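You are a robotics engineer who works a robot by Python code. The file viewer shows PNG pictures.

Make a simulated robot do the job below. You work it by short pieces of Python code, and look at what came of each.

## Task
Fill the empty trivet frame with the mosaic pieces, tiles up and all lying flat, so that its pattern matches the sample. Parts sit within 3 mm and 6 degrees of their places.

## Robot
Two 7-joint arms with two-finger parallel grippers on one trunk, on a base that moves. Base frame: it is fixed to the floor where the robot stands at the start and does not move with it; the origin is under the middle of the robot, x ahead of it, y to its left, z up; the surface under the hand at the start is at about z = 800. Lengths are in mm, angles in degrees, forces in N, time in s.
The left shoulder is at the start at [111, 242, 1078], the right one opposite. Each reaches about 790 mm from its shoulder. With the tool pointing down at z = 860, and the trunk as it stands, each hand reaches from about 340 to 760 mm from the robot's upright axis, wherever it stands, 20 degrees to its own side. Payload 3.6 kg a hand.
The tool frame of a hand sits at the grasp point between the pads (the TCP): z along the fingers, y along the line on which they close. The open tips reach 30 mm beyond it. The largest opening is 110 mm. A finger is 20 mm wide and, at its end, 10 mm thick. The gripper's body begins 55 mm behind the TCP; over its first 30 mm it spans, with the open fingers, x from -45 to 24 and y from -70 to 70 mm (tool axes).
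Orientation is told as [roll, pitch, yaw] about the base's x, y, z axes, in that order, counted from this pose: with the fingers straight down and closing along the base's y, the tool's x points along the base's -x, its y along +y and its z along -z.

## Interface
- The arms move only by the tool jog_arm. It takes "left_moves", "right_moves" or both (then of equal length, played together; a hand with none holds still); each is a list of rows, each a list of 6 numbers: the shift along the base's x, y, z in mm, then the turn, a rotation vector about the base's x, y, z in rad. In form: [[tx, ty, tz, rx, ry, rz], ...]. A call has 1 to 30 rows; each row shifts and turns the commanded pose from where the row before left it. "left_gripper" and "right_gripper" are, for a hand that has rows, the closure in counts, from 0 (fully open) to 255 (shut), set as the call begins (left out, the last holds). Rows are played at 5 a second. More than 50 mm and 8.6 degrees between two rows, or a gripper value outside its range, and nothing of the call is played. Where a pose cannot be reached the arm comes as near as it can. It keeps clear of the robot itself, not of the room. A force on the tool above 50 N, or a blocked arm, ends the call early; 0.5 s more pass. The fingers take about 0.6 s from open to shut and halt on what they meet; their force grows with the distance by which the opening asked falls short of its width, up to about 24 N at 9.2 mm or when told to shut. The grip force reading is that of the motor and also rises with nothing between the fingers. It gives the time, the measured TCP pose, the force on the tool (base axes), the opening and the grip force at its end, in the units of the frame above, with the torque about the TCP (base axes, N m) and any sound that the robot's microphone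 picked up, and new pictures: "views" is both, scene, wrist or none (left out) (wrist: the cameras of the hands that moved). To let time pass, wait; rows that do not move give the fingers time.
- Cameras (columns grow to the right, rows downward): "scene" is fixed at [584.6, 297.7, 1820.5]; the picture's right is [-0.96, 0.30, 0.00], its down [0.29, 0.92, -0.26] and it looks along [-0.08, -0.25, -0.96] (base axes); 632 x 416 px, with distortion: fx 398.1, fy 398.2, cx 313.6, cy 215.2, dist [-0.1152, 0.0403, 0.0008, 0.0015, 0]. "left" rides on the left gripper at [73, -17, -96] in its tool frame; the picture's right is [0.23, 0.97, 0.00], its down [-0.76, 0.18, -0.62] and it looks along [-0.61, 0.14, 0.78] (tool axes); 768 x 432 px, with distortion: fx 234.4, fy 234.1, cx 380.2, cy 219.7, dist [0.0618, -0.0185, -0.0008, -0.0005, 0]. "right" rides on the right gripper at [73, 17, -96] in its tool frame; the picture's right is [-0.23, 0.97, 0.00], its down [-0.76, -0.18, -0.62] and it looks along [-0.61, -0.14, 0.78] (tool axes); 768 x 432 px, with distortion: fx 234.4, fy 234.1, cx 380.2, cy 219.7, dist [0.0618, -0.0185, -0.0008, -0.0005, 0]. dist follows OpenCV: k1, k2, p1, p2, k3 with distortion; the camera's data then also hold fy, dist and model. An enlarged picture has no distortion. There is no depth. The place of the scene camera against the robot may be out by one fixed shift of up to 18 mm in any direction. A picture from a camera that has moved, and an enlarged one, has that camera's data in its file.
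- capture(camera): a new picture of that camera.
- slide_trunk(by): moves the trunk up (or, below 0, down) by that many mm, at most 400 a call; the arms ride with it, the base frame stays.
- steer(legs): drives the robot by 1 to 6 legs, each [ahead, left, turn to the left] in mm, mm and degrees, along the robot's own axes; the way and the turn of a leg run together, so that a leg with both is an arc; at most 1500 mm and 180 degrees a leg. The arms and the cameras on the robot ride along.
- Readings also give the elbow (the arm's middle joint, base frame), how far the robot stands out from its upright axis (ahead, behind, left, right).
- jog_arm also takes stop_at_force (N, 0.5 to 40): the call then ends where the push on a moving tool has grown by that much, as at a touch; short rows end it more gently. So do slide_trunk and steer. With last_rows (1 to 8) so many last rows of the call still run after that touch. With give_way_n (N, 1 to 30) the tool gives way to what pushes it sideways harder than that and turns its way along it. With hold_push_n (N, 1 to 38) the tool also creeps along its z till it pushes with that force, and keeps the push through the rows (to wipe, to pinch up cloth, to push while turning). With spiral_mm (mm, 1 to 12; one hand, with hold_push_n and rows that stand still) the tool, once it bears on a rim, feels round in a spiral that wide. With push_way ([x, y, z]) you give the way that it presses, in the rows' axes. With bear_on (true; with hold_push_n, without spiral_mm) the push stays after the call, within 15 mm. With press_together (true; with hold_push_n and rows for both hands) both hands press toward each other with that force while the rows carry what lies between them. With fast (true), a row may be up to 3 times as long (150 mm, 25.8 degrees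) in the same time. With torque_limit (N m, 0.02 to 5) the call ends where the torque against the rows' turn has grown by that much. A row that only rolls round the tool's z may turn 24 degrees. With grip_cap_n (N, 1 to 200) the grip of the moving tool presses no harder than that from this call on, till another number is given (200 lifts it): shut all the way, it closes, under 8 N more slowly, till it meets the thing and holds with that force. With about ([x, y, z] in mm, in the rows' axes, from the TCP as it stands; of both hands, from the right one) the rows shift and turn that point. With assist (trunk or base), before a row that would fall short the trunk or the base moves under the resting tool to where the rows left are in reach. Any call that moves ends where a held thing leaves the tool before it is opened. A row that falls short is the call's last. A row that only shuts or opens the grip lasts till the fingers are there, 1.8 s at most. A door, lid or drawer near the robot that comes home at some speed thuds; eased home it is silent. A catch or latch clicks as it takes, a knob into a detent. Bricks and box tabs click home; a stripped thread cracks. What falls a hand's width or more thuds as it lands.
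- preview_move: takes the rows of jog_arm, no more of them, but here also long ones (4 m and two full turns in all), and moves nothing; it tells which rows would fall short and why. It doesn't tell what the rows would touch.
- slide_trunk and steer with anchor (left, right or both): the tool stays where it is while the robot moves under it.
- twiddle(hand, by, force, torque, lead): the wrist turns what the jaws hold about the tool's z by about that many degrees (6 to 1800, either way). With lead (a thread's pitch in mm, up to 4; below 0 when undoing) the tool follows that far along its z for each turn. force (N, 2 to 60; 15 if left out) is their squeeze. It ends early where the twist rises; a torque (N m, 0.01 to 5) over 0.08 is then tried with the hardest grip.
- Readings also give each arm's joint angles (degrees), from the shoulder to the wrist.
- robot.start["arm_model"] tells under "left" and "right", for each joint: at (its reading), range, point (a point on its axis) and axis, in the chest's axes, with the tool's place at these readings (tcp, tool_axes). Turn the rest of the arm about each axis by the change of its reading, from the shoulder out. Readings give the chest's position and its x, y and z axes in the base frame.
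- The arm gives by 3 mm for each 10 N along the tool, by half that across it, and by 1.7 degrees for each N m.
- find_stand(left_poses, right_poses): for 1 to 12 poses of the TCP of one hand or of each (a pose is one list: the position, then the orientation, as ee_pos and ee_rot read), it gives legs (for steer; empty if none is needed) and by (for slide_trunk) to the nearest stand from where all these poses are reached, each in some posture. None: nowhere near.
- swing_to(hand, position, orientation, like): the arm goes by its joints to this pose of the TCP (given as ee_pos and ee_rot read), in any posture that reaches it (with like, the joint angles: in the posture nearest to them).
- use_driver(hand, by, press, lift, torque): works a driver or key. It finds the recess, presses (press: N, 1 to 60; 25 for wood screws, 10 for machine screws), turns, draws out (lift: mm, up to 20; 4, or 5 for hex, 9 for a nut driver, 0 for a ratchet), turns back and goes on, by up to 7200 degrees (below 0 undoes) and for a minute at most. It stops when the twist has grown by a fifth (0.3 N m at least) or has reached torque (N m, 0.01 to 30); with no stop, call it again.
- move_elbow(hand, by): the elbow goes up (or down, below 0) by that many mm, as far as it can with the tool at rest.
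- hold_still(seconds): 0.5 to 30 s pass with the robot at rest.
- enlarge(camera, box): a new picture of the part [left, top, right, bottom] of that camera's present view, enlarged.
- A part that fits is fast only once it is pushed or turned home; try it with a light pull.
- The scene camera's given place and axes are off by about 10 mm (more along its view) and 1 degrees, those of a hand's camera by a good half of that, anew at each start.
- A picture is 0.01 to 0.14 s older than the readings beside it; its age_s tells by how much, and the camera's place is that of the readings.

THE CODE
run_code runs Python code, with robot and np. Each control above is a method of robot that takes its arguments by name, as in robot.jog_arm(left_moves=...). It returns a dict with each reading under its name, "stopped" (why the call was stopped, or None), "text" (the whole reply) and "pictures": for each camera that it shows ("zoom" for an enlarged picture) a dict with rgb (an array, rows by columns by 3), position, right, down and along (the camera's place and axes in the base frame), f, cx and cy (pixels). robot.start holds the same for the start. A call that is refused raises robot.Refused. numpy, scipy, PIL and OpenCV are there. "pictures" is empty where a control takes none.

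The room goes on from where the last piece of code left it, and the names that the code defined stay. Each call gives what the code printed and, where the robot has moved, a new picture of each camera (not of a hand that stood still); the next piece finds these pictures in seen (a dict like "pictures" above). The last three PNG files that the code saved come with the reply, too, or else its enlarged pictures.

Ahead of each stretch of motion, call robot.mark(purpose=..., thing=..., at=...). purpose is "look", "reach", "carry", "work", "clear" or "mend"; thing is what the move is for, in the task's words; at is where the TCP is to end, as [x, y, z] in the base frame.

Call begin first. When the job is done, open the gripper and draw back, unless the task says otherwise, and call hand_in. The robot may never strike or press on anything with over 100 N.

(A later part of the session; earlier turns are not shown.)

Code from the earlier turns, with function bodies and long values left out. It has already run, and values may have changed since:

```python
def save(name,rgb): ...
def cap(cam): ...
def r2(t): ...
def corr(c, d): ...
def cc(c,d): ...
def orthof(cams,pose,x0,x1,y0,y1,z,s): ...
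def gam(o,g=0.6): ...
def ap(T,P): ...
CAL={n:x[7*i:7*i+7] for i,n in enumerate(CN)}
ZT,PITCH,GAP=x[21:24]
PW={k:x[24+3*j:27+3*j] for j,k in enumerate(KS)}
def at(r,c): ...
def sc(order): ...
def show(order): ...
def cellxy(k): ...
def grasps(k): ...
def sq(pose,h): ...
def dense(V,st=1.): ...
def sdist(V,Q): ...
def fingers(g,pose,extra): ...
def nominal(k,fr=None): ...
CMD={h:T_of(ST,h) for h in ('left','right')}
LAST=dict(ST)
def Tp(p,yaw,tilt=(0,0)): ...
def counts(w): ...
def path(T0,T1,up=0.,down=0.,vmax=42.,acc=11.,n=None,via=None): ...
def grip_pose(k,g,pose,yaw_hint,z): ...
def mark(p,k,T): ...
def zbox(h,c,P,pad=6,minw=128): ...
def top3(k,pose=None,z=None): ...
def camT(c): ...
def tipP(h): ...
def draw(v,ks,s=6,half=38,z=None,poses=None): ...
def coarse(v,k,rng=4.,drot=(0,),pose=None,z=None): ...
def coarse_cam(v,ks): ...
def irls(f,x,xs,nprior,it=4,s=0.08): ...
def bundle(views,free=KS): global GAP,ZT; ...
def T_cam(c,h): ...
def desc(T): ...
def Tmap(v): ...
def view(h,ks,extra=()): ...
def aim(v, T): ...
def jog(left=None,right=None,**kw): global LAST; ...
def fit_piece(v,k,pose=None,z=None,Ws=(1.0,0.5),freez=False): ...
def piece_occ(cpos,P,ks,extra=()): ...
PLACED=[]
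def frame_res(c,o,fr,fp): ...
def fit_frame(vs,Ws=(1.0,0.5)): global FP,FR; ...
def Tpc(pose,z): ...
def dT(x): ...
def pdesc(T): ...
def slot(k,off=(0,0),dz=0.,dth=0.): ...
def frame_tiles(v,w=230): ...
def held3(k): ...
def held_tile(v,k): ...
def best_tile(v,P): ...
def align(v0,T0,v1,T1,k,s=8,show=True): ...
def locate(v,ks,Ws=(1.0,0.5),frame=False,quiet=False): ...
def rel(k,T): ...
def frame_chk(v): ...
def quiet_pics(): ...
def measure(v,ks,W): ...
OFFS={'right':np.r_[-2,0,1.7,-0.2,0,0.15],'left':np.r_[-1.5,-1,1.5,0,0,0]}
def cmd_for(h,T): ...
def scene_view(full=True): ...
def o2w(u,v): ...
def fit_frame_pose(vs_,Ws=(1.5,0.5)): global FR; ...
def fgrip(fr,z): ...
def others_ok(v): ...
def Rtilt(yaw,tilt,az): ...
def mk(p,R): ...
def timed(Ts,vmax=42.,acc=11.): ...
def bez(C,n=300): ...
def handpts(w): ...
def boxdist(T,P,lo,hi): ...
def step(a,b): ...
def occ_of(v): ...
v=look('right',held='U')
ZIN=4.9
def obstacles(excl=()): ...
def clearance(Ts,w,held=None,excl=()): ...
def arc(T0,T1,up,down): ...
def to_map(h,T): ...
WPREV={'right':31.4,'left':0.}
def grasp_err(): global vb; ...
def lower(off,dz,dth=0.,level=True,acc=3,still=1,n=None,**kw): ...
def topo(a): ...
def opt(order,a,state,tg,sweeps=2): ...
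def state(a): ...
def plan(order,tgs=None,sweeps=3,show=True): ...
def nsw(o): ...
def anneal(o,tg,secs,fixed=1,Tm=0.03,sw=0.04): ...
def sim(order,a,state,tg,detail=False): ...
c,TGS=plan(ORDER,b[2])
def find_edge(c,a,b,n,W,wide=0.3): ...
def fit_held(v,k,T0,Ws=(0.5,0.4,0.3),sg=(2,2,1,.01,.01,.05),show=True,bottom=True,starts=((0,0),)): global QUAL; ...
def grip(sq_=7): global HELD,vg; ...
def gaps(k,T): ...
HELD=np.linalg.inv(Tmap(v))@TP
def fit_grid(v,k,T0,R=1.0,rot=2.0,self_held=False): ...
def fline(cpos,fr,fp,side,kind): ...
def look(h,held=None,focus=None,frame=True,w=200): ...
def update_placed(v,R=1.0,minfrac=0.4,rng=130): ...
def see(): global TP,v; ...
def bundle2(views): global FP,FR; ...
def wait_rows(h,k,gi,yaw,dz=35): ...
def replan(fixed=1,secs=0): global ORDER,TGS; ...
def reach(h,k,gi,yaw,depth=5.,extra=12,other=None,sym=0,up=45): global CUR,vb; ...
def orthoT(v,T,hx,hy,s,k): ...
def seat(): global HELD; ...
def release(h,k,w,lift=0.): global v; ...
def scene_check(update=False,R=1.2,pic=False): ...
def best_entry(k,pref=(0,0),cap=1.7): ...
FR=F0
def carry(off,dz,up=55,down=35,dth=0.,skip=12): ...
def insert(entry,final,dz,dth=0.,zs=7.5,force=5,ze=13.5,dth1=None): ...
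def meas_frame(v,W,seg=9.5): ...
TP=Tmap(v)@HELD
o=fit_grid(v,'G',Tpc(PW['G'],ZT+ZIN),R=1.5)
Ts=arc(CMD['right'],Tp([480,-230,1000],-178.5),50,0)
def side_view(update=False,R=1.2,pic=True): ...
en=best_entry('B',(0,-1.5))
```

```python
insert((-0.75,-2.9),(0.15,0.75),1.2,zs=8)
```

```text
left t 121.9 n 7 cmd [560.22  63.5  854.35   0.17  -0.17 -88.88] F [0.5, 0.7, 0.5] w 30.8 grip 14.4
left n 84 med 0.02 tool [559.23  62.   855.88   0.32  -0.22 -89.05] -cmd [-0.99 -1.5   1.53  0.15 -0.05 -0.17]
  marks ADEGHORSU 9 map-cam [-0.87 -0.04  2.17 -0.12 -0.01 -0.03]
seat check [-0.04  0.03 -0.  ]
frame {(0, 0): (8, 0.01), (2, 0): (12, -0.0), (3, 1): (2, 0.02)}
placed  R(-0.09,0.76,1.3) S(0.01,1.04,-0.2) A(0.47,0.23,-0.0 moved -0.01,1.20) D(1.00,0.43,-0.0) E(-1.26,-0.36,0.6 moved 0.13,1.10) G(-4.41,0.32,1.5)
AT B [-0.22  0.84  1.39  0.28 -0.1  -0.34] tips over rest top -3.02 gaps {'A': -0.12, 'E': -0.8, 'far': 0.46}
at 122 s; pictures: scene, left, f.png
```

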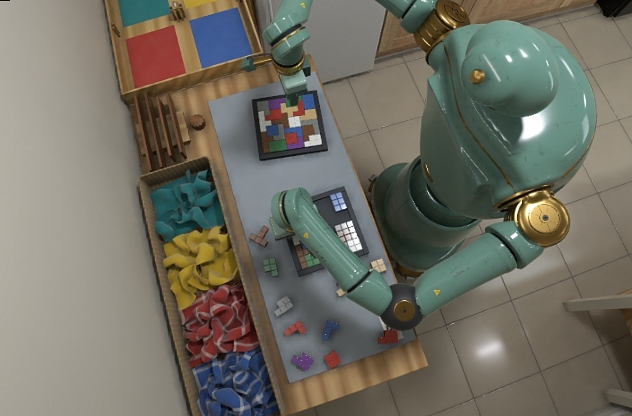

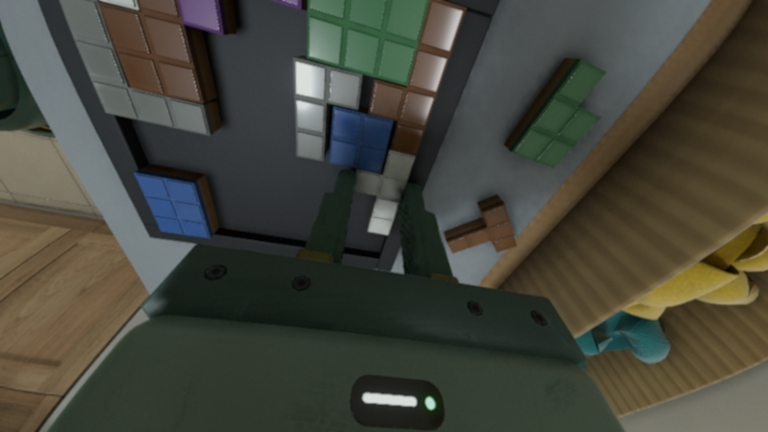

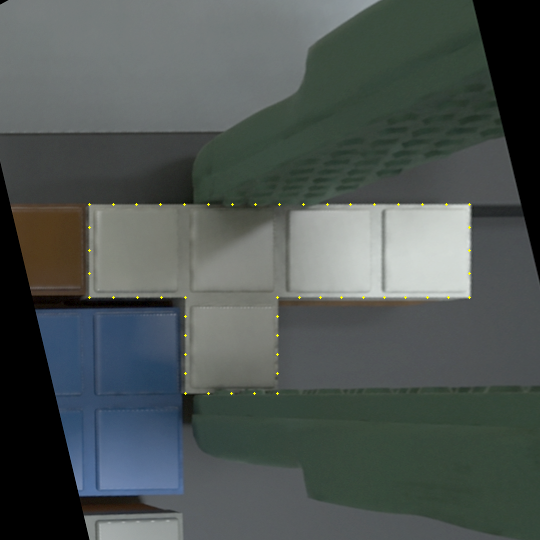

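```python
ok=release('left','B',43.4)
print(np.degrees(PW['K'][2]))
if ok: e=reach('left','K',0,-77,depth=4.3,sym=90)
```

```text
left t 122.7 n 1 cmd [560.22  63.5  854.35   0.17  -0.17 -88.88] F [0.2, 0.0, -1.3] w 43.8 grip 0.0
NOTE None {'left_mean force': [0.02, 0.1, -0.02], 'right_mean force': [0.13, -0.19, 0.11]}
left n 85 med 0.016 tool [559.71  61.94 855.12   0.31  -0.17 -89.05] -cmd [-0.51 -1.56  0.77  0.14  0.   -0.17]
  marks ABDEGHORSU 9 map-cam [-0.51 -0.31  1.56 -0.01  0.03 -0.06]
frame {(0, 0): (10, 0.01), (2, 0): (12, -0.0), (3, 1): (5, 0.02)}
placed  R(-0.07,0.78,1.2) S(0.01,1.05,-0.2) A(0.48,0.33,-0.0) D(0.99,0.44,-0.0) E(-1.28,0.45,0.7 moved -0.01,0.81) G(-4.42,0.33,1.4) B(0.26,0.73,-0.3 moved 0.48,-0.11)
LIES B [ 0.26  0.73  0.   -0.    0.   -0.29] free fit [ 0.17  1.    0.57  0.13 -0.3  -0.29] (1.0, 0.3) {'A': 0.16, 'E': 0.21, 'far': 0.03}
-76.96665681654282
opening 43.4 split False clearance (1.7, 'rail') (4.9, 'E')
left t 125.8 n 13 cmd [568.19 384.52 847.65  -0.05   0.   -76.97] F [-0.5, 0.0, 0.3] w 43.8 grip 0.0
left n 75 med 0.037 tool [567.06 382.82 848.75  -0.19   0.12 -77.17] -cmd [-1.13 -1.7   1.1  -0.14  0.12 -0.2 ]
  marks FKN 4 map-cam [ 1.07 -1.71  3.17 -0.09 -0.12 -0.01]
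grasp error (tool axes, +z deeper) [-0.23 -0.36  0.8  -0.19  0.12 -0.2 ]
at 126 s; pictures: scene, left, f.png
```

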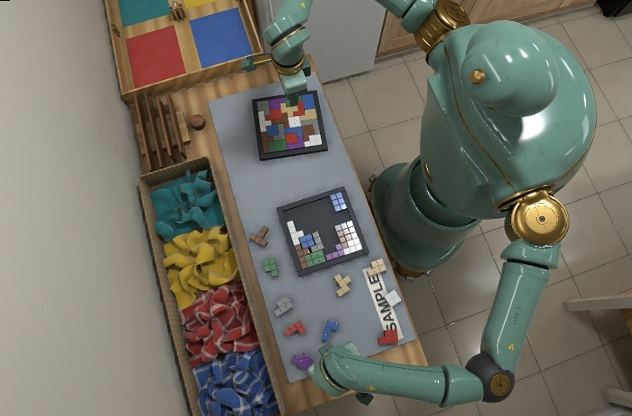

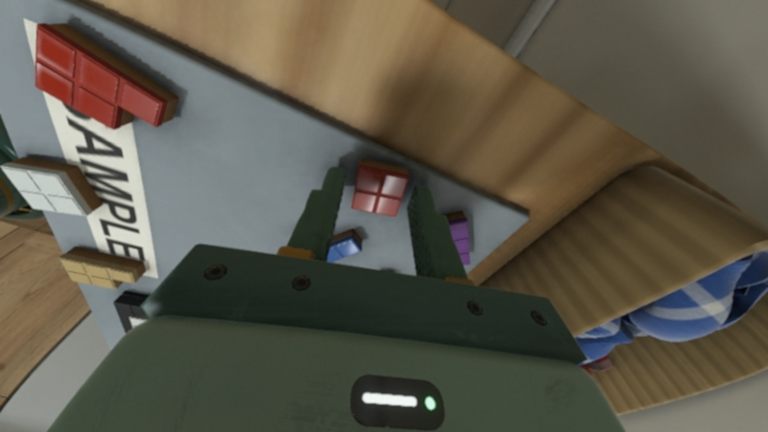

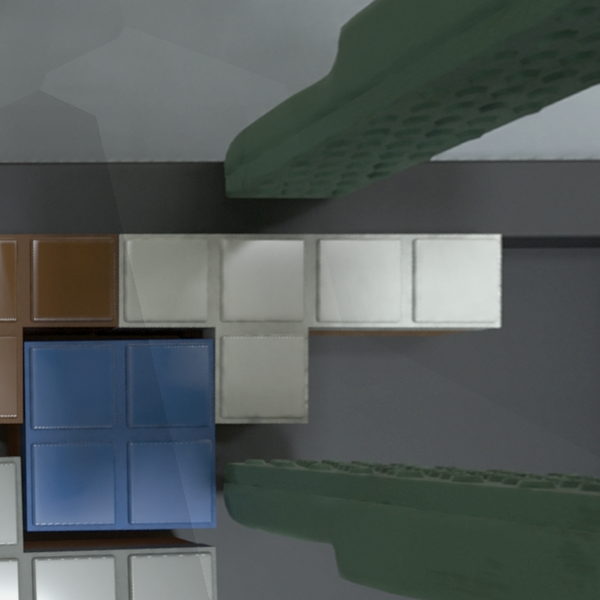

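```python
OFFS['left']=np.r_[-0.9,-1.7,1.6,0.05,0.0,-0.05]
grip(); carry((-8.2,-21.5),9,down=50)
```

```text
left t 126.3 n 1 cmd [568.19 384.52 847.65  -0.05   0.   -76.97] F [-0.1, 0.7, 0.6] w 30.5 grip 14.4
NOTE None {'left_mean force': [0.05, -0.14, 0.09], 'right_mean force': [0.15, -0.08, -0.14]}
grid [-0.26 -0.26  0.  ]
held K moved [-0.19  0.05  0.5 ] [-0.18  0.    0.06] q (1.0, 1.3) {0: (11, 0.01), 1: (1, -0.01), 2: (5, -0.01), 3: (1, 0.15), 102: (10, 0.02)}
tip in piece [ 0.19 -0.27 -5.6 ] [0. 0.] [  0.02  -0.   -90.06]
clearance (4.0, 'G')
left t 129.0 n 12 cmd [487.17 101.15 860.55  -0.03  -0.   -88.58] F [0.0, 0.7, -0.9] w 30.5 grip 14.5
left n 60 med 0.006 tool [486.67 100.08 862.33  -0.03   0.3  -88.36] -cmd [-0.5  -1.07  1.78  0.    0.3   0.22]
  marks ABDEGJOQRS 7 map-cam [ 0.18 -1.62  0.19 -0.07 -0.03 -0.04]
seat check [-0.7   0.57  0.25]
frame {(0, 0): (14, 0.0), (2, 0): (13, 0.0)}
placed  Q(-0.24,0.49,0.1) R(0.02,0.80,1.5) S(0.17,0.93,-0.2) A(1.30,0.28,-0.2 moved 0.82,-0.05) J(-0.77,0.06,0.0) D(1.11,0.45,0.0) E(-1.11,0.37,0.3) G(-4.18,0.22,1.6 moved 0.23,-0.11)
AT K [ -7.91 -20.91   9.18  -0.06   0.3    0.27] tips over rest top 3.44 gaps {}
at 129 s; pictures: scene, left, g.png, f.png
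```

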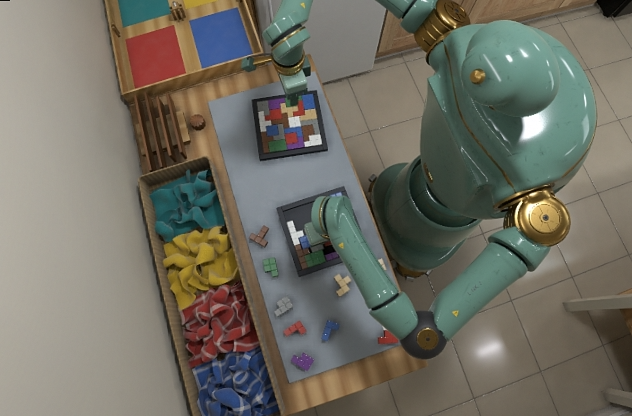

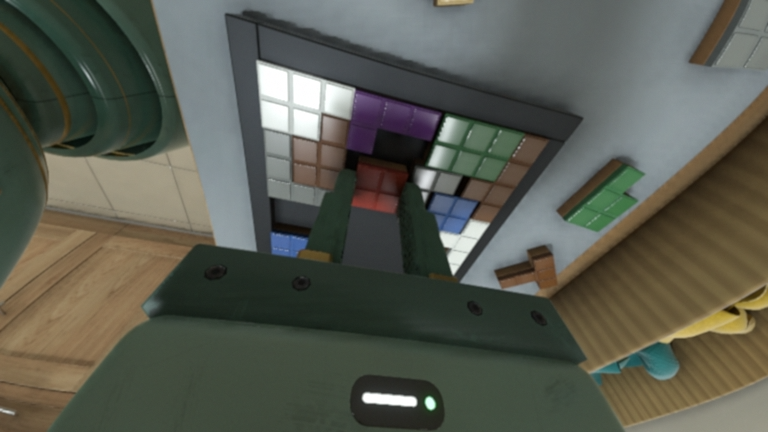

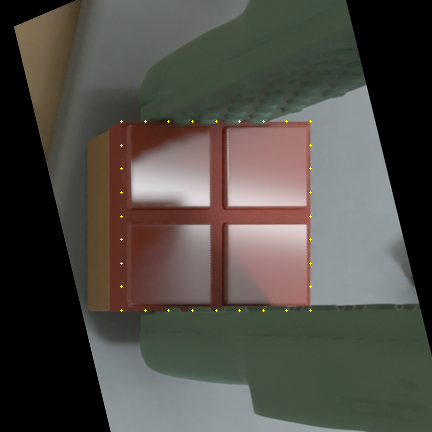

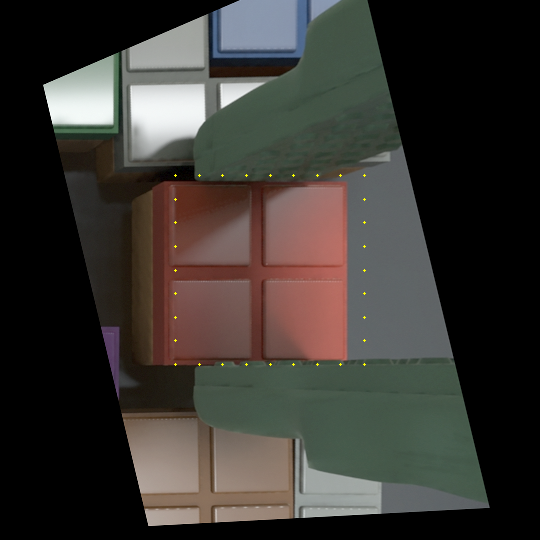

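```python
def reseat(dzs=np.arange(0,6.1,.75),bottom=True):
    global HELD,TP
    k=CUR['k']; best=None; T0=Tmap(v)@HELD
    for dz in dzs:
        T1=T0@dT(np.r_[0,0,-dz,0,0,0]); T=fit_held(v,k,T1,sg=(1,1,1.5,.03,.03,.01),bottom=bottom); print(dz,rel(k,T))
reseat(np.arange(2.5,6.1,.5))
w=side_view(pic=False); c=zbox('right',corr(w['c'],w['d']),ap(TP,held3('K')),pad=10); save('a.png',gam(c['rgb'],.7))
```

```text
held K moved [-0.49  0.33  0.02] [ 3.62 -0.24  0.26] q (0.97, 2.1) {0: (11, 0.0), 1: (2, -0.0), 2: (11, -0.01), 102: (10, 0.01)}
2.5 [ -8.41 -20.59   6.71   3.57   0.17   0.52]
held K moved [-0.49  0.32  0.52] [ 3.61 -0.25  0.26] q (0.97, 2.1) {0: (11, 0.0), 1: (2, -0.0), 2: (11, -0.01), 102: (10, 0.01)}
3.0 [ -8.41 -20.59   6.7    3.56   0.17   0.52]
held K moved [ 0.02  0.06 -0.35] [ 0.11 -0.09  0.09] q (1.0, 0.2) {0: (11, -0.0), 1: (1, 0.0), 2: (12, -0.0), 3: (1, 0.09), 102: (10, -0.0)}
3.5 [ -7.92 -20.85   5.33   0.05   0.21   0.36]
held K moved [0.02 0.06 0.14] [ 0.1  -0.09  0.09] q (1.0, 0.2) {0: (11, -0.0), 1: (1, 0.0), 2: (12, -0.0), 3: (1, 0.09), 102: (10, -0.0)}
4.0 [ -7.91 -20.85   5.33   0.05   0.21   0.36]
held K moved [0.02 0.05 0.64] [ 0.1  -0.1   0.09] q (1.0, 0.4) {0: (11, -0.0), 1: (1, 0.0), 2: (12, -0.0), 3: (1, 0.09), 102: (10, 0.0)}
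4.5 [ -7.91 -20.86   5.32   0.04   0.21   0.37]
held K moved [ 0.55 -1.01 -1.18] [ 0.54  0.32 -0.07] q (1.0, 1.0) {0: (2, -0.01), 1: (1, 0.0), 2: (12, 0.0), 102: (11, -0.0)}
5.0 [ -7.39 -21.91   3.     0.48   0.64   0.2 ]
held K moved [-0.08 -1.03 -0.72] [ 0.55  0.23 -0.03] q (1.0, 1.0) {0: (2, -0.01), 2: (12, -0.0), 3: (1, 0.01), 102: (10, -0.01)}
5.5 [ -8.02 -21.94   2.97   0.48   0.54   0.23]
code63:31: RuntimeWarning: Mean of empty slice.
  score,x,r,E,wt,pm=best; QUAL=(round(float((np.abs(r[wt>.5])<0.1).mean()),2),round(float(pm),1))
numpy/_core/_methods.py:144: RuntimeWarning: invalid value encountered in scalar divide
  ret = ret.dtype.type(ret / rcount)
held K moved [-0.09 -0.   -0.  ] [-0.   -0.    0.01] q (nan, 0.1) {3: (1, 0.01)}
6.0 [ -8.03 -20.91   3.18  -0.06   0.3    0.28]
at 129 s; pictures: a.png
```

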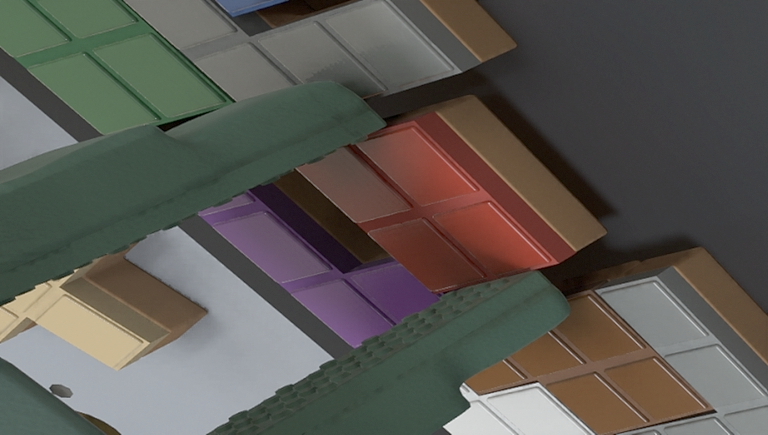

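```python
TP=fit_held(v,'K',Tmap(v)@HELD@dT(np.r_[0,0,-3.85,0,0,0]),sg=(1,1,1.5,.03,.03,.01)); HELD=np.linalg.inv(Tmap(v))@TP
PW['A'][:2]-=r2(FR[2])@[.75,0]
def slide(pts,dth=0.,force=4):
    h,k=CUR['h'],CUR['k']; C0=CMD[h]; rows=[]
    for p in pts:
        C1=aim(v,slot(k,p[:2],p[2],np.radians(dth))@np.linalg.inv(HELD)); rows.append(step(C0,C1)); C0=C1
    r=jog(**{h:rows},stop_at_force=force)
    if r['stopped']: CMD[h]=cmd_for(h,T_cam(cap(h),h))
def setrel(k,x,y,th=0.):
    n=nominal(k); PW[k]=np.r_[n[:2]+r2(FR[2])@[x,y],n[2]+np.radians(th)]
mark('mend','G',slot('K',(1.3,-20.5),3.6)@np.linalg.inv(HELD))
slide([(-7,-20.8,4.3),(-4.8,-20.7,3.7),(-2.3,-20.6,3.7),(-0.3,-20.5,3.7),(0.9,-20.4,3.7),(1.35,-20.3,3.7)])
setrel('G',0.7,0.4); setrel('E',0.1,0.4); see()
```

```text
held K moved [ 0.02  0.06 -0.  ] [ 0.1  -0.09  0.09] q (1.0, 0.2) {0: (11, -0.0), 1: (1, 0.0), 2: (12, -0.0), 3: (1, 0.09), 102: (10, -0.0)}
left t 130.4 n 6 cmd [496.31 101.95 858.92  -0.08  -0.21 -88.95] F [-1.1, 0.3, -0.6] w 30.5 grip 14.1
left n 92 med 0.017 tool [495.98 101.11 860.21  -0.18  -0.15 -88.9 ] -cmd [-0.33 -0.84  1.29 -0.1   0.06  0.05]
  marks ACDEGHJOQRS 8 map-cam [-1.01 -1.46  0.73  0.    0.   -0.11]
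seat check [-0.13  0.04 -0.05]
frame {(0, 0): (13, 0.0), (2, 0): (12, -0.0)}
placed  Q(-0.27,0.48,0.1) R(0.06,0.76,1.4) S(0.16,0.92,-0.2) A(0.45,0.28,0.0) J(-0.72,0.04,0.0) D(1.10,0.44,0.0) E(1.02,0.50,-0.5 moved 0.92,0.10) G(0.90,0.10,-0.3 moved 0.20,-0.30)
AT K [  1.64 -20.13   3.21  -0.1   -0.24  -0.18] tips over rest top 1.36 gaps {'G': -0.25}
at 130 s; pictures: scene, left, f.png
```

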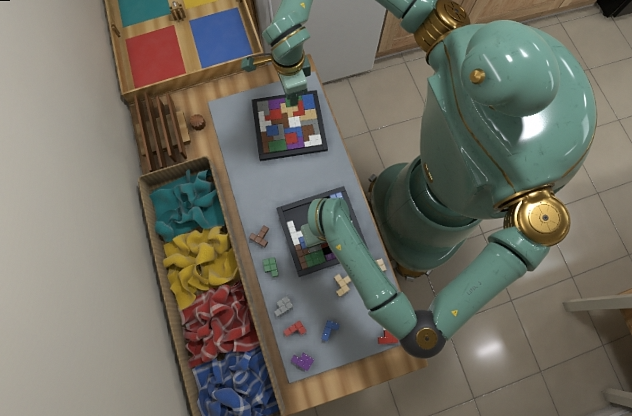

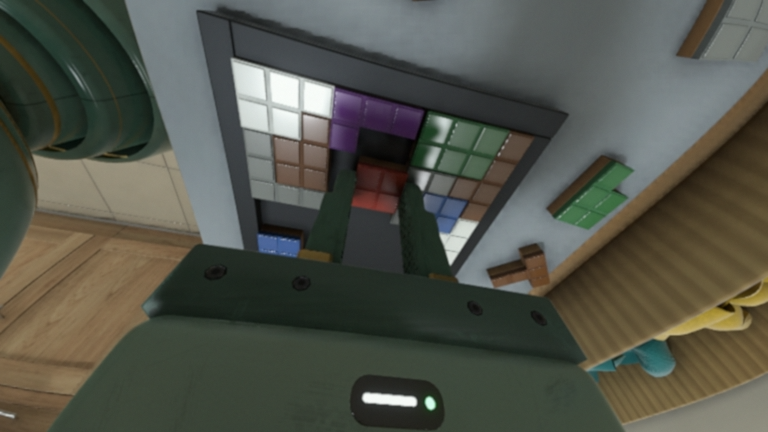

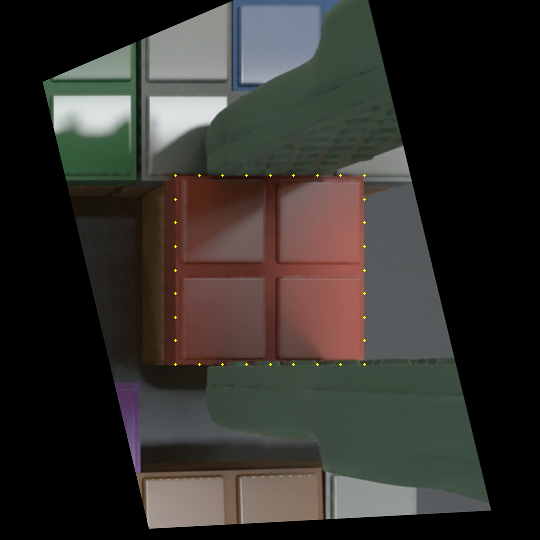

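```python
mark('carry','K',slot('K',(1.1,0.6),3.4)@np.linalg.inv(HELD))
slide([(0.8,-19,3.4),(0.4,-15.5,3.4),(0.4,-11,3.4),(0.5,-6.5,3.4),(0.7,-2.7,3.4),(1.0,-0.4,3.4),(1.15,0.55,3.4)])
see()
```

```text
left t 132.2 n 7 cmd [495.42 122.56 859.11   0.03   0.02 -88.77] F [0.1, 0.9, 0.0] w 30.5 grip 14.2
left n 84 med 0.013 tool [494.9  121.65 860.15  -0.18  -0.19 -88.88] -cmd [-0.52 -0.91  1.04 -0.21 -0.21 -0.11]
  marks ACDGJMOQRS 9 map-cam [-0.08 -1.7   0.41 -0.11 -0.04 -0.08]
seat check [-0.17  0.03 -0.2 ]
frame {(0, 0): (11, 0.01), (2, 0): (10, -0.0)}
placed  Q(-0.25,0.54,0.0) R(-0.05,0.96,1.1 moved -0.10,0.20) S(0.15,0.98,-0.2) A(0.54,0.33,0.2) J(-0.76,0.05,-0.0) D(1.09,0.46,-0.1)
AT K [ 1.09  0.43  3.15 -0.1  -0.27 -0.16] tips over rest top 1.29 gaps {'J': 0.16, 'D': 0.47, 'G': 0.4}
at 132 s; pictures: scene, left, f.png
```

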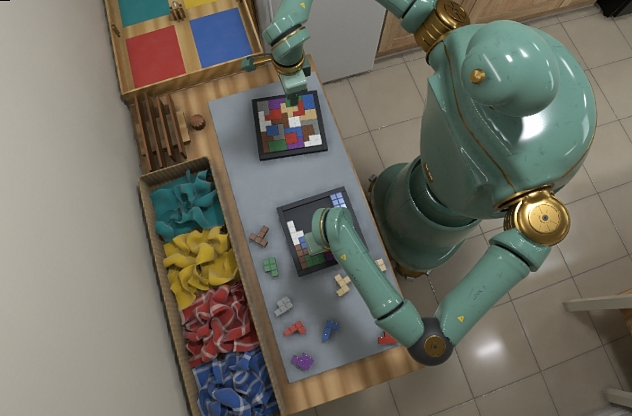

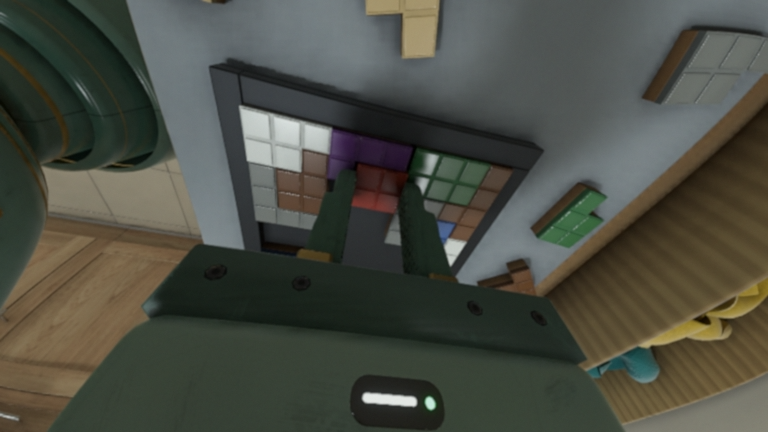

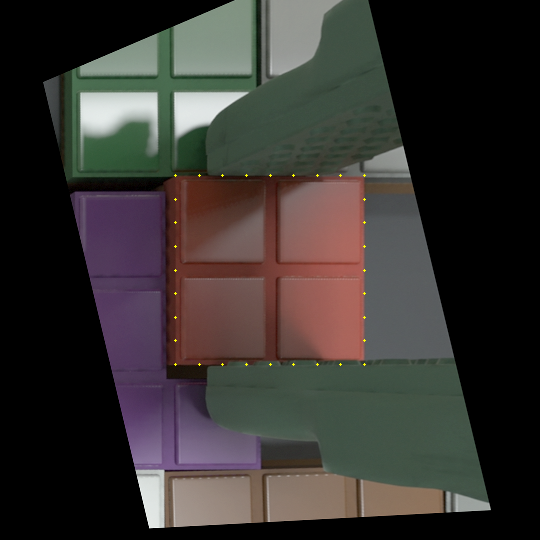

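```python
ok=release('left','K',43.4)
ORDER='CTPIFOMHNL'; replan(); replan(fixed=0,secs=15)
for o in ['LCTIFPOMNH','LCTIFPOMHN','CTIFPOMHNL','CIFTPOMLNH','TLCIFPOMNH']: plan(o,TGS)
```

```text
left t 132.8 n 1 cmd [495.42 122.56 859.11   0.03   0.02 -88.77] F [0.6, 0.0, -1.0] w 43.5 grip 0.1
NOTE None {'left_mean force': [-0.28, 0.19, -0.4], 'right_mean force': [-0.02, -0.31, 0.17]}
left n 87 med 0.01 tool [495.44 121.69 859.67  -0.2   -0.14 -88.88] -cmd [ 0.02 -0.87  0.56 -0.23 -0.16 -0.11]
  marks ACDGJKMOQRS 8 map-cam [ 0.21 -0.9   1.09 -0.09  0.   -0.06]
frame {(0, 0): (9, 0.0), (2, 0): (9, -0.0)}
placed  Q(-0.27,0.50,0.0) R(-0.04,0.95,1.1) S(0.12,0.93,-0.3) A(0.84,0.39,-0.0 moved 0.30,0.05) J(-0.76,0.07,0.0) D(1.16,0.47,0.0) K(1.40,0.47,-0.4 moved 0.31,0.03)
LIES K [ 1.4   0.47  0.   -0.    0.   -0.36] free fit [ 1.36  0.74  0.34 -0.27 -0.48  0.19] (0.96, 0.3) {'J': 0.09, 'D': 0.24, 'G': 0.19}
CTPIFOMHNL 0.23 0.39 C(0.4,-0.6|c 2.5,0.8) T(-0.4,1.0|c 2.5,1.2) P(-1.0,1.6|c 2.4,3.0) I(1.0,-0.6|c 2.6,2.5) F(1.0,-1.0|c 2.6,1.0) O(-1.0,-0.4|c 1.1,1.3) M(-1.4,-1.0|c 1.3,1.4) H(1.2,-1.4|c 1.4,1.0) N(0.0,-1.2|c 0.9,1.7) L(0.0,0.0|c 1.0,1.1)
CIFTPOMNLH 0.16 0.37 C(0.4,-0.6|c 2.5,0.8) I(1.0,-0.6|c 2.6,2.5) F(1.0,-1.0|c 2.6,1.0) T(-0.4,1.0|c 2.5,1.2) P(-1.0,1.6|c 2.4,3.0) O(-1.0,-0.4|c 1.1,1.3) M(-1.2,-0.8|c 1.3,1.4) N(-1.0,-1.4|c 2.4,1.7) L(0.0,0.6|c 1.0,1.2) H(0.0,0.0|c 1.2,1.0)
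LCTIFPOMNH 0.16 0.68 L(0.0,1.2|c 1.0,2.5) C(0.4,-0.6|c 2.5,0.8) T(-0.4,0.4|c 2.5,1.2) I(1.0,-0.6|c 2.6,2.5) F(1.0,-1.0|c 2.7,1.0) P(-1.0,0.6|c 2.4,2.7) O(-1.0,-0.6|c 1.1,0.8) M(-1.2,-1.0|c 1.3,1.0) N(-1.0,0.4|c 2.4,0.7) H(0.0,0.0|c 1.2,1.0)
LCTIFPOMHN 0.19 0.68 L(-1.4,1.2|c 1.0,2.5) C(0.4,-0.6|c 2.5,0.8) T(-0.4,0.4|c 2.5,1.2) I(1.0,-0.6|c 2.6,2.5) F(1.0,-1.0|c 2.7,1.0) P(-1.0,0.6|c 2.4,2.7) O(-1.0,-0.6|c 1.1,0.8) M(-1.2,-1.0|c 1.3,1.0) H(1.0,0.0|c 1.4,1.0) N(0.0,0.4|c 1.1,0.7)
CTIFPOMHNL 0.23 0.39 C(0.4,-0.6|c 2.5,0.8) T(-0.4,1.0|c 2.5,1.2) I(1.0,-0.6|c 2.6,2.5) F(1.0,-1.0|c 2.6,1.0) P(-1.0,1.6|c 2.4,3.0) O(-1.0,-0.4|c 1.1,1.3) M(-1.4,-1.0|c 1.3,1.4) H(1.2,-1.4|c 1.4,1.0) N(0.0,-1.2|c 0.9,1.7) L(0.0,0.0|c 1.0,1.1)
CIFTPOMLNH 0.16 0.68 C(0.4,-0.6|c 2.5,0.8) I(1.0,-0.6|c 2.6,2.5) F(1.0,-1.0|c 2.6,1.0) T(-0.4,0.4|c 2.5,1.2) P(-1.0,0.6|c 2.4,2.7) O(-1.0,-0.6|c 1.1,0.8) M(-1.2,-1.0|c 1.3,1.0) L(0.0,1.2|c 1.0,2.5) N(-1.0,0.4|c 2.4,0.7) H(0.0,0.0|c 1.2,1.0)
TLCIFPOMNH 0.16 0.68 T(-0.4,0.4|c 2.5,1.2) L(0.0,1.2|c 1.0,2.5) C(0.4,-0.6|c 2.5,0.8) I(1.0,-0.6|c 2.6,2.5) F(1.0,-1.0|c 2.7,1.0) P(-1.0,0.6|c 2.4,2.7) O(-1.0,-0.6|c 1.1,0.8) M(-1.2,-1.0|c 1.3,1.0) N(-1.0,0.4|c 2.4,0.7) H(0.0,0.0|c 1.2,1.0)
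at 133 s; pictures: scene, left, f.png
```

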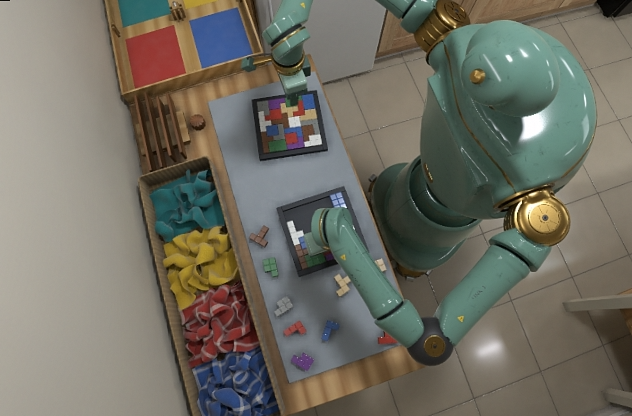

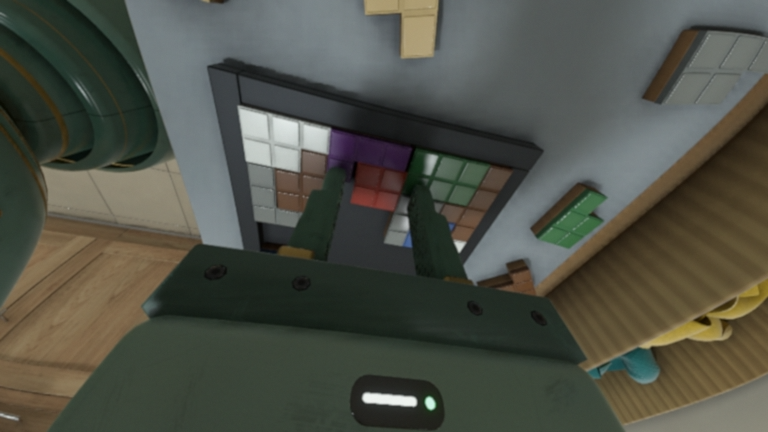

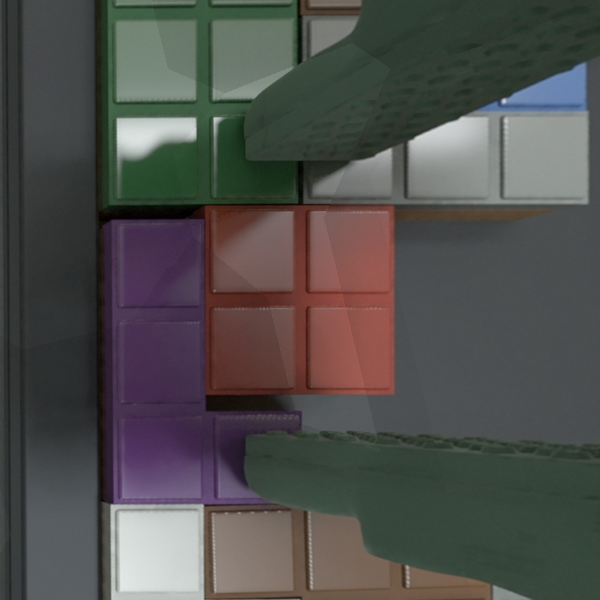

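```python
setrel('A',0.48,0.33,0.)
def go_ok(e): return abs(e[0])<2 and abs(e[1])<2 and -0.8<e[2]<1.3
e=reach('left','C',0,-165,depth=5.0)
if go_ok(e):
    en=best_entry('C',(-1.3,0)); grip(sq_=10); carry(en[:2],15.8,dth=en[2])
```

```text
opening 43.4 split False clearance (1.4, 'G') (5.9, 'C')
left t 136.0 n 14 cmd [ 644.39  227.33  847.25   -0.05   -0.   -165.19] F [-0.4, -0.1, 0.5] w 43.5 grip 0.1
left n 122 med 0.021 tool [ 643.06  225.88  848.38   -0.16    0.22 -165.29] -cmd [-1.33 -1.45  1.13 -0.11  0.22 -0.1 ]
  marks CILOP 6 map-cam [-1.85 -0.91  1.58 -0.02 -0.05 -0.08]
grasp error (tool axes, +z deeper) [-0.48 -0.3   0.47 -0.16  0.22 -0.05]
entry C [-1.84  0.24  0.  ] gap 0.68
left t 137.3 n 1 cmd [ 644.39  227.33  847.25   -0.05   -0.   -165.19] F [0.1, 0.0, -0.1] w 30.6 grip 21.2
NOTE None {'left_mean force': [-0.04, 0.12, 0.22], 'right_mean force': [-0.06, -0.13, 0.22]}
grid [-0.21  -0.21  -0.002]
held C moved [-0.12 -0.06  0.31] [-0.15  0.09  0.08] q (1.0, 0.8) {0: (10, 0.0), 1: (1, -0.01), 2: (6, -0.0), 3: (6, 0.01), 4: (6, 0.01), 5: (6, 0.06), 102: (4, 0.02), 104: (5, 0.0)}
tip in piece [ 1.73 -0.41 -5.78] [1.6 0. ] [ -0.11  -0.09 -90.08]
clearance (3.2, 'B')
left t 140.3 n 14 cmd [559.54  17.39 867.17  -0.15  -0.09 -88.6 ] F [-0.3, 0.5, 0.3] w 30.6 grip 21.8
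left n 82 med 0.015 tool [559.4   16.74 869.04  -0.12   0.03 -88.72] -cmd [-0.14 -0.65  1.87  0.03  0.12 -0.12]
  marks BEGHOU 7 map-cam [-0.1  -0.65  0.79  0.02 -0.04 -0.08]
seat check [-0.03  0.05  0.1 ]
frame {(0, 0): (9, 0.01), (2, 0): (8, 0.0), (3, 0): (11, -0.01)}
placed  E(0.25,0.36,-0.3 moved -0.77,-0.15) B(0.27,0.79,-0.2)
AT C [-1.11  1.26 16.07 -0.02  0.12 -0.08] tips over rest top 10.25 gaps {'B': 0.11, 'far': 1.56, 'right': 1.68}
at 140 s; pictures: scene, left, g.png, f.png
```

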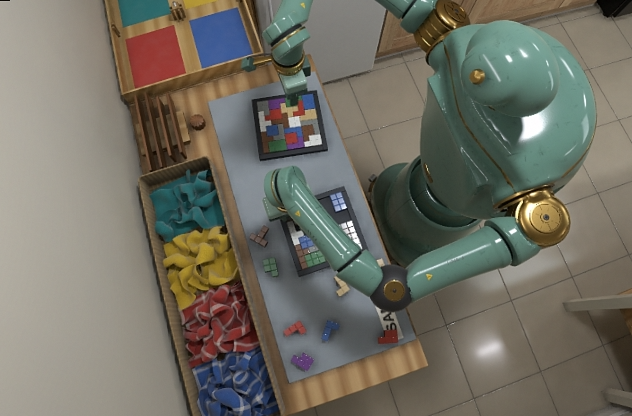

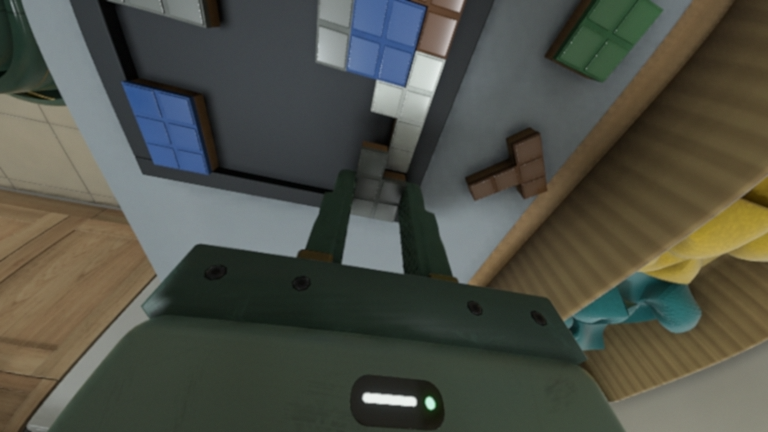

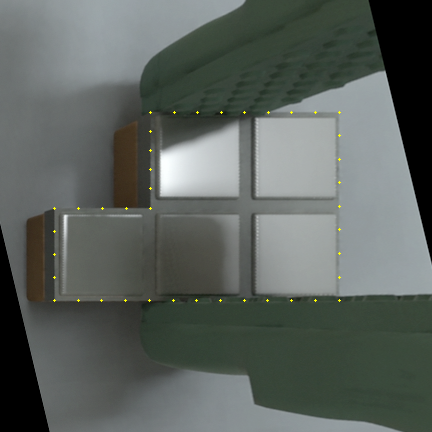

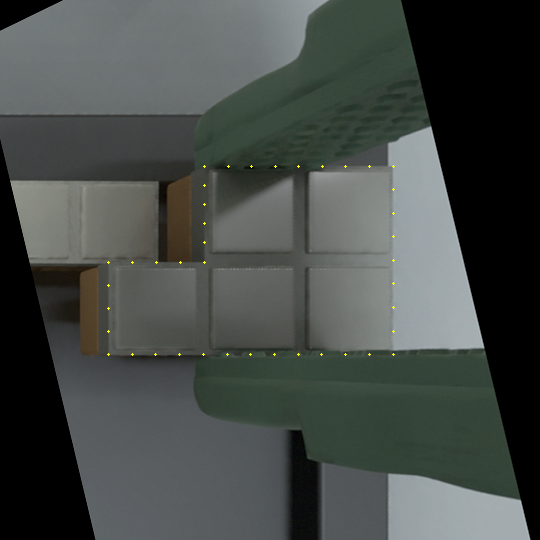

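```python
slide([(-1.3,.4,15.4),(-1.3,0,14.2),(-1.3,.2,12.2),(-1.3,.75,10),(-1.2,.75,7.5),(-.6,.3,4.9),(.1,-.15,3.3),(.3,-.3,2.8)],force=5); see()
```

```text
left t 142.3 n 8 cmd [560.93  15.86 853.9   -0.13  -0.21 -88.53] F [0.4, 0.1, -0.6] w 30.6 grip 22.1
left n 81 med 0.014 tool [560.33  14.81 855.83  -0.11  -0.02 -88.79] -cmd [-0.6  -1.05  1.93  0.02  0.19 -0.26]
  marks BEGHOU 8 map-cam [-0.54  0.1   1.28  0.    0.01 -0.06]
seat check [-0.03  0.01 -0.  ]
frame {(0, 0): (8, 0.01), (2, 0): (7, 0.0), (3, 0): (13, -0.01)}
placed  E(0.24,0.34,-0.3) B(0.26,0.78,-0.2)
AT C [-0.21 -0.68  2.86 -0.01  0.08 -0.14] tips over rest top -2.95 gaps {'B': 0.91, 'far': 0.62, 'right': -0.28}
at 142 s; pictures: scene, left, f.png
```

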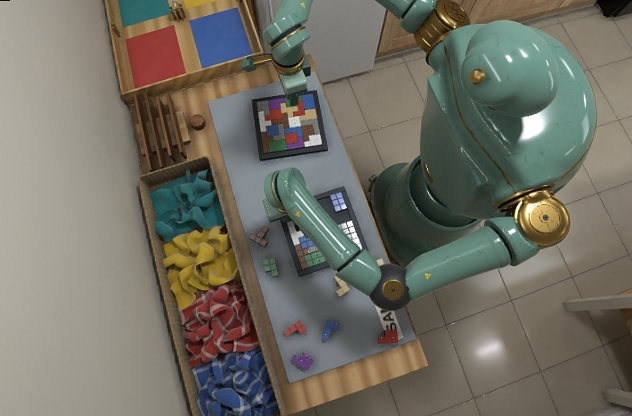

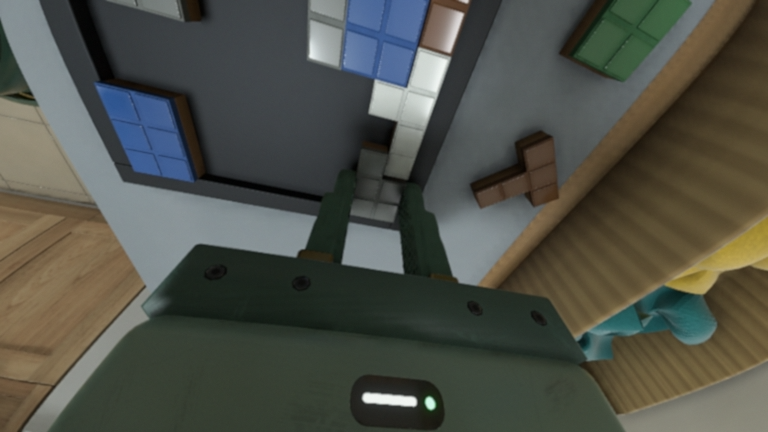

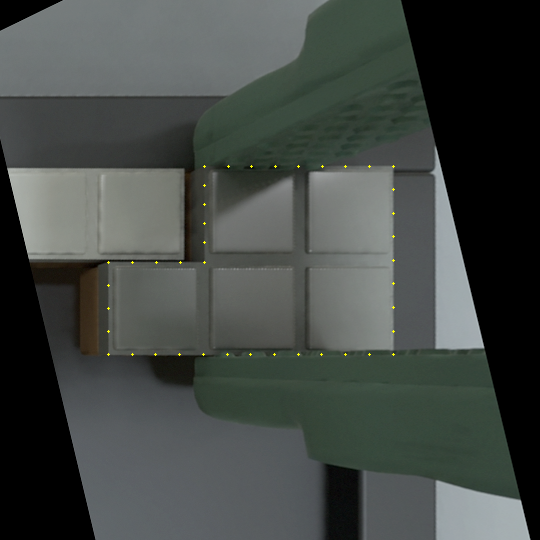

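```python
ok=release('left','C',43.4)
OFFS['left']=np.r_[-0.7,-1.2,1.55,0.0,0.05,-0.1]
if ok:
    e=reach('left','I',1,-48,depth=4.8)
    if go_ok(e):
        en=best_entry('I',(-1.3,1.2)); grip(sq_=10); carry(en[:2],15.8,dth=en[2])
```

```text
left t 142.9 n 1 cmd [560.93  15.86 853.9   -0.13  -0.21 -88.53] F [-0.4, -0.2, 0.5] w 43.7 grip 0.1
NOTE None {'left_mean force': [0.12, 0.13, -0.14], 'right_mean force': [-0.07, -0.3, 0.02]}
left n 81 med 0.017 tool [560.9   14.61 856.01  -0.09   0.04 -88.29] -cmd [-0.03 -1.25  2.11  0.04  0.25  0.24]
  marks BCEGHOU 8 map-cam [-0.17 -0.92  2.34 -0.09 -0.07  0.02]
frame {(0, 0): (8, 0.01), (2, 0): (7, 0.0), (3, 0): (13, -0.01)}
placed  E(0.23,0.34,-0.3) B(0.24,0.77,-0.3) C(-0.30,-0.57,0.1)
LIES C [-0.3  -0.57  0.   -0.    0.    0.06] free fit [-0.3  -0.45  0.23  0.01  0.13  0.05] (1.0, 0.1) {'B': 0.97, 'far': 0.72, 'right': -0.15}
opening 43.4 split False clearance (1.0, 'rail') (5.9, 'I')
left t 146.0 n 14 cmd [634.91 366.16 847.5    0.    -0.05 -48.34] F [-0.4, -0.3, 0.0] w 43.7 grip 0.2
left n 57 med 0.017 tool [634.89 365.85 849.22  -0.2    0.1  -48.49] -cmd [-0.02 -0.31  1.72 -0.2   0.15 -0.15]
  marks IL 4 map-cam [ 0.19 -2.38  0.54 -0.05 -0.12 -0.07]
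grasp error (tool axes, +z deeper) [ 0.18  0.99 -0.17 -0.2   0.1  -0.05]
entry I [-2.68  2.24 -0.  ] gap 2.68
left t 146.6 n 1 cmd [634.91 366.16 847.5    0.    -0.05 -48.34] F [0.4, 0.3, 0.8] w 30.3 grip 21.6
NOTE None {'left_mean force': [0.1, 0.18, 0.71], 'right_mean force': [-0.4, 0.05, -0.28]}
grid [ 0.15   0.36  -0.001]
held I moved [ 0.15  0.29 -0.04] [-0.04 -0.    0.01] q (0.82, 1.0) {0: (7, -0.0), 1: (4, -0.01), 2: (3, 0.09), 3: (5, -0.01), 5: (6, -0.0), 101: (11, 0.37)}
tip in piece [ 0.03  1.31 -4.58] [0.  1.6] [  0.04   0.08 179.99]
clearance (4.2, 'C')
left t 151.3 n 21 cmd [ 521.77   13.2   868.42    0.04    0.03 -178.48] F [-0.4, 0.6, -0.4] w 30.3 grip 21.6
left n 53 med 0.02 tool [ 520.55   12.54  869.54    0.07    0.15 -178.64] -cmd [-1.22 -0.66  1.12  0.03  0.12 -0.16]
  marks ABCDEGJKMQR 7 map-cam [-0.19 -1.07  1.88 -0.08  0.07 -0.17]
seat check [0.02 0.03 0.05]
frame {(1, 0): (12, -0.0), (3, 0): (7, 0.01)}
placed  A(0.55,0.41,-0.1) D(1.05,0.60,0.0) E(0.31,0.49,-0.2) G(0.91,0.28,-0.2) B(0.32,0.85,-0.3) C(-0.20,-0.45,0.1)
AT I [-3.22  2.81 15.37  0.03  0.07 -0.06] tips over rest top 10.73 gaps {'C': 3.57, 'right': 3.24}
at 151 s; pictures: scene, left, g.png, f.png
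```

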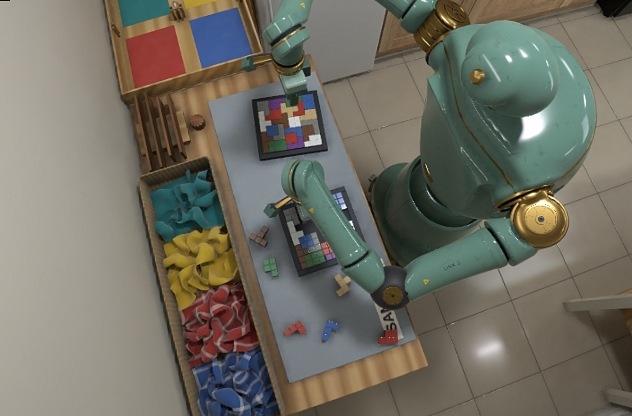

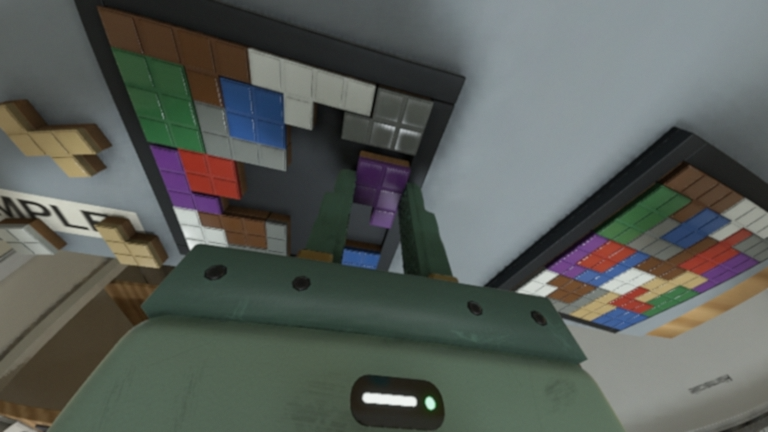

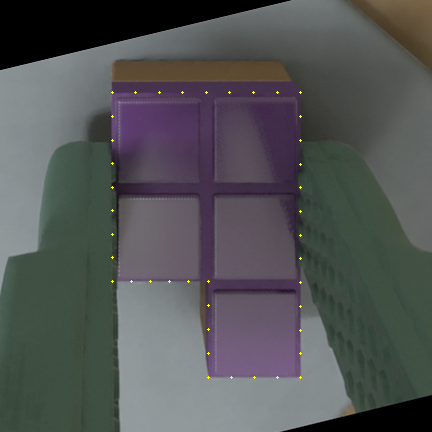

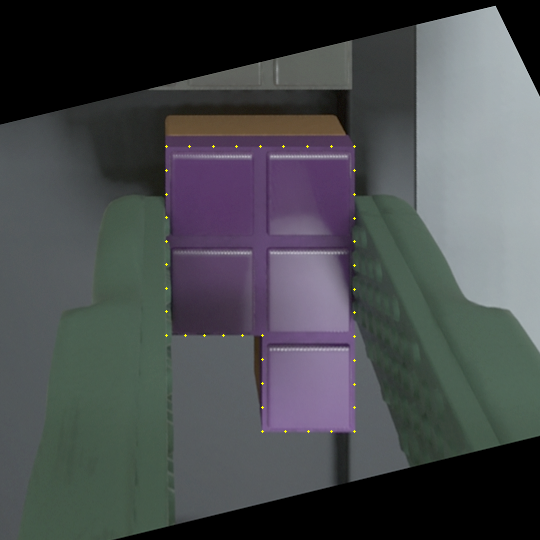

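```python
insert((-2.8,2.4),(0.85,-0.2),1.4,zs=11)
```

```text
left t 153.3 n 8 cmd [ 525.87   10.3   854.32    0.01   -0.04 -178.42] F [-2.2, 1.1, 0.0] w 30.3 grip 21.7
left n 20 med 0.008 tool [ 525.69    9.89  856.07    0.09    0.24 -178.46] -cmd [-0.18 -0.41  1.75  0.08  0.28 -0.04]
  marks ABCDEGJK 7 map-cam [-0.1  -0.24  1.67  0.01  0.06 -0.04]
seat check [-0.58  0.05  0.1 ]
frame {(1, 0): (10, -0.0), (3, 0): (4, 0.0)}
placed  A(1.14,1.02,-0.1 moved 0.59,0.61) E(0.91,0.42,-0.2 moved 0.60,-0.06) G(1.52,0.22,-0.2 moved 0.61,-0.06) B(0.91,0.76,-0.3 moved 0.59,-0.09) C(0.01,-0.44,0.2 moved 0.21,0.01)
AT I [1.82 0.05 1.9  0.05 0.16 0.12] tips over rest top -2.77 gaps {'C': -1.24, 'right': 0.43}
at 153 s; pictures: scene, left, f.png
```

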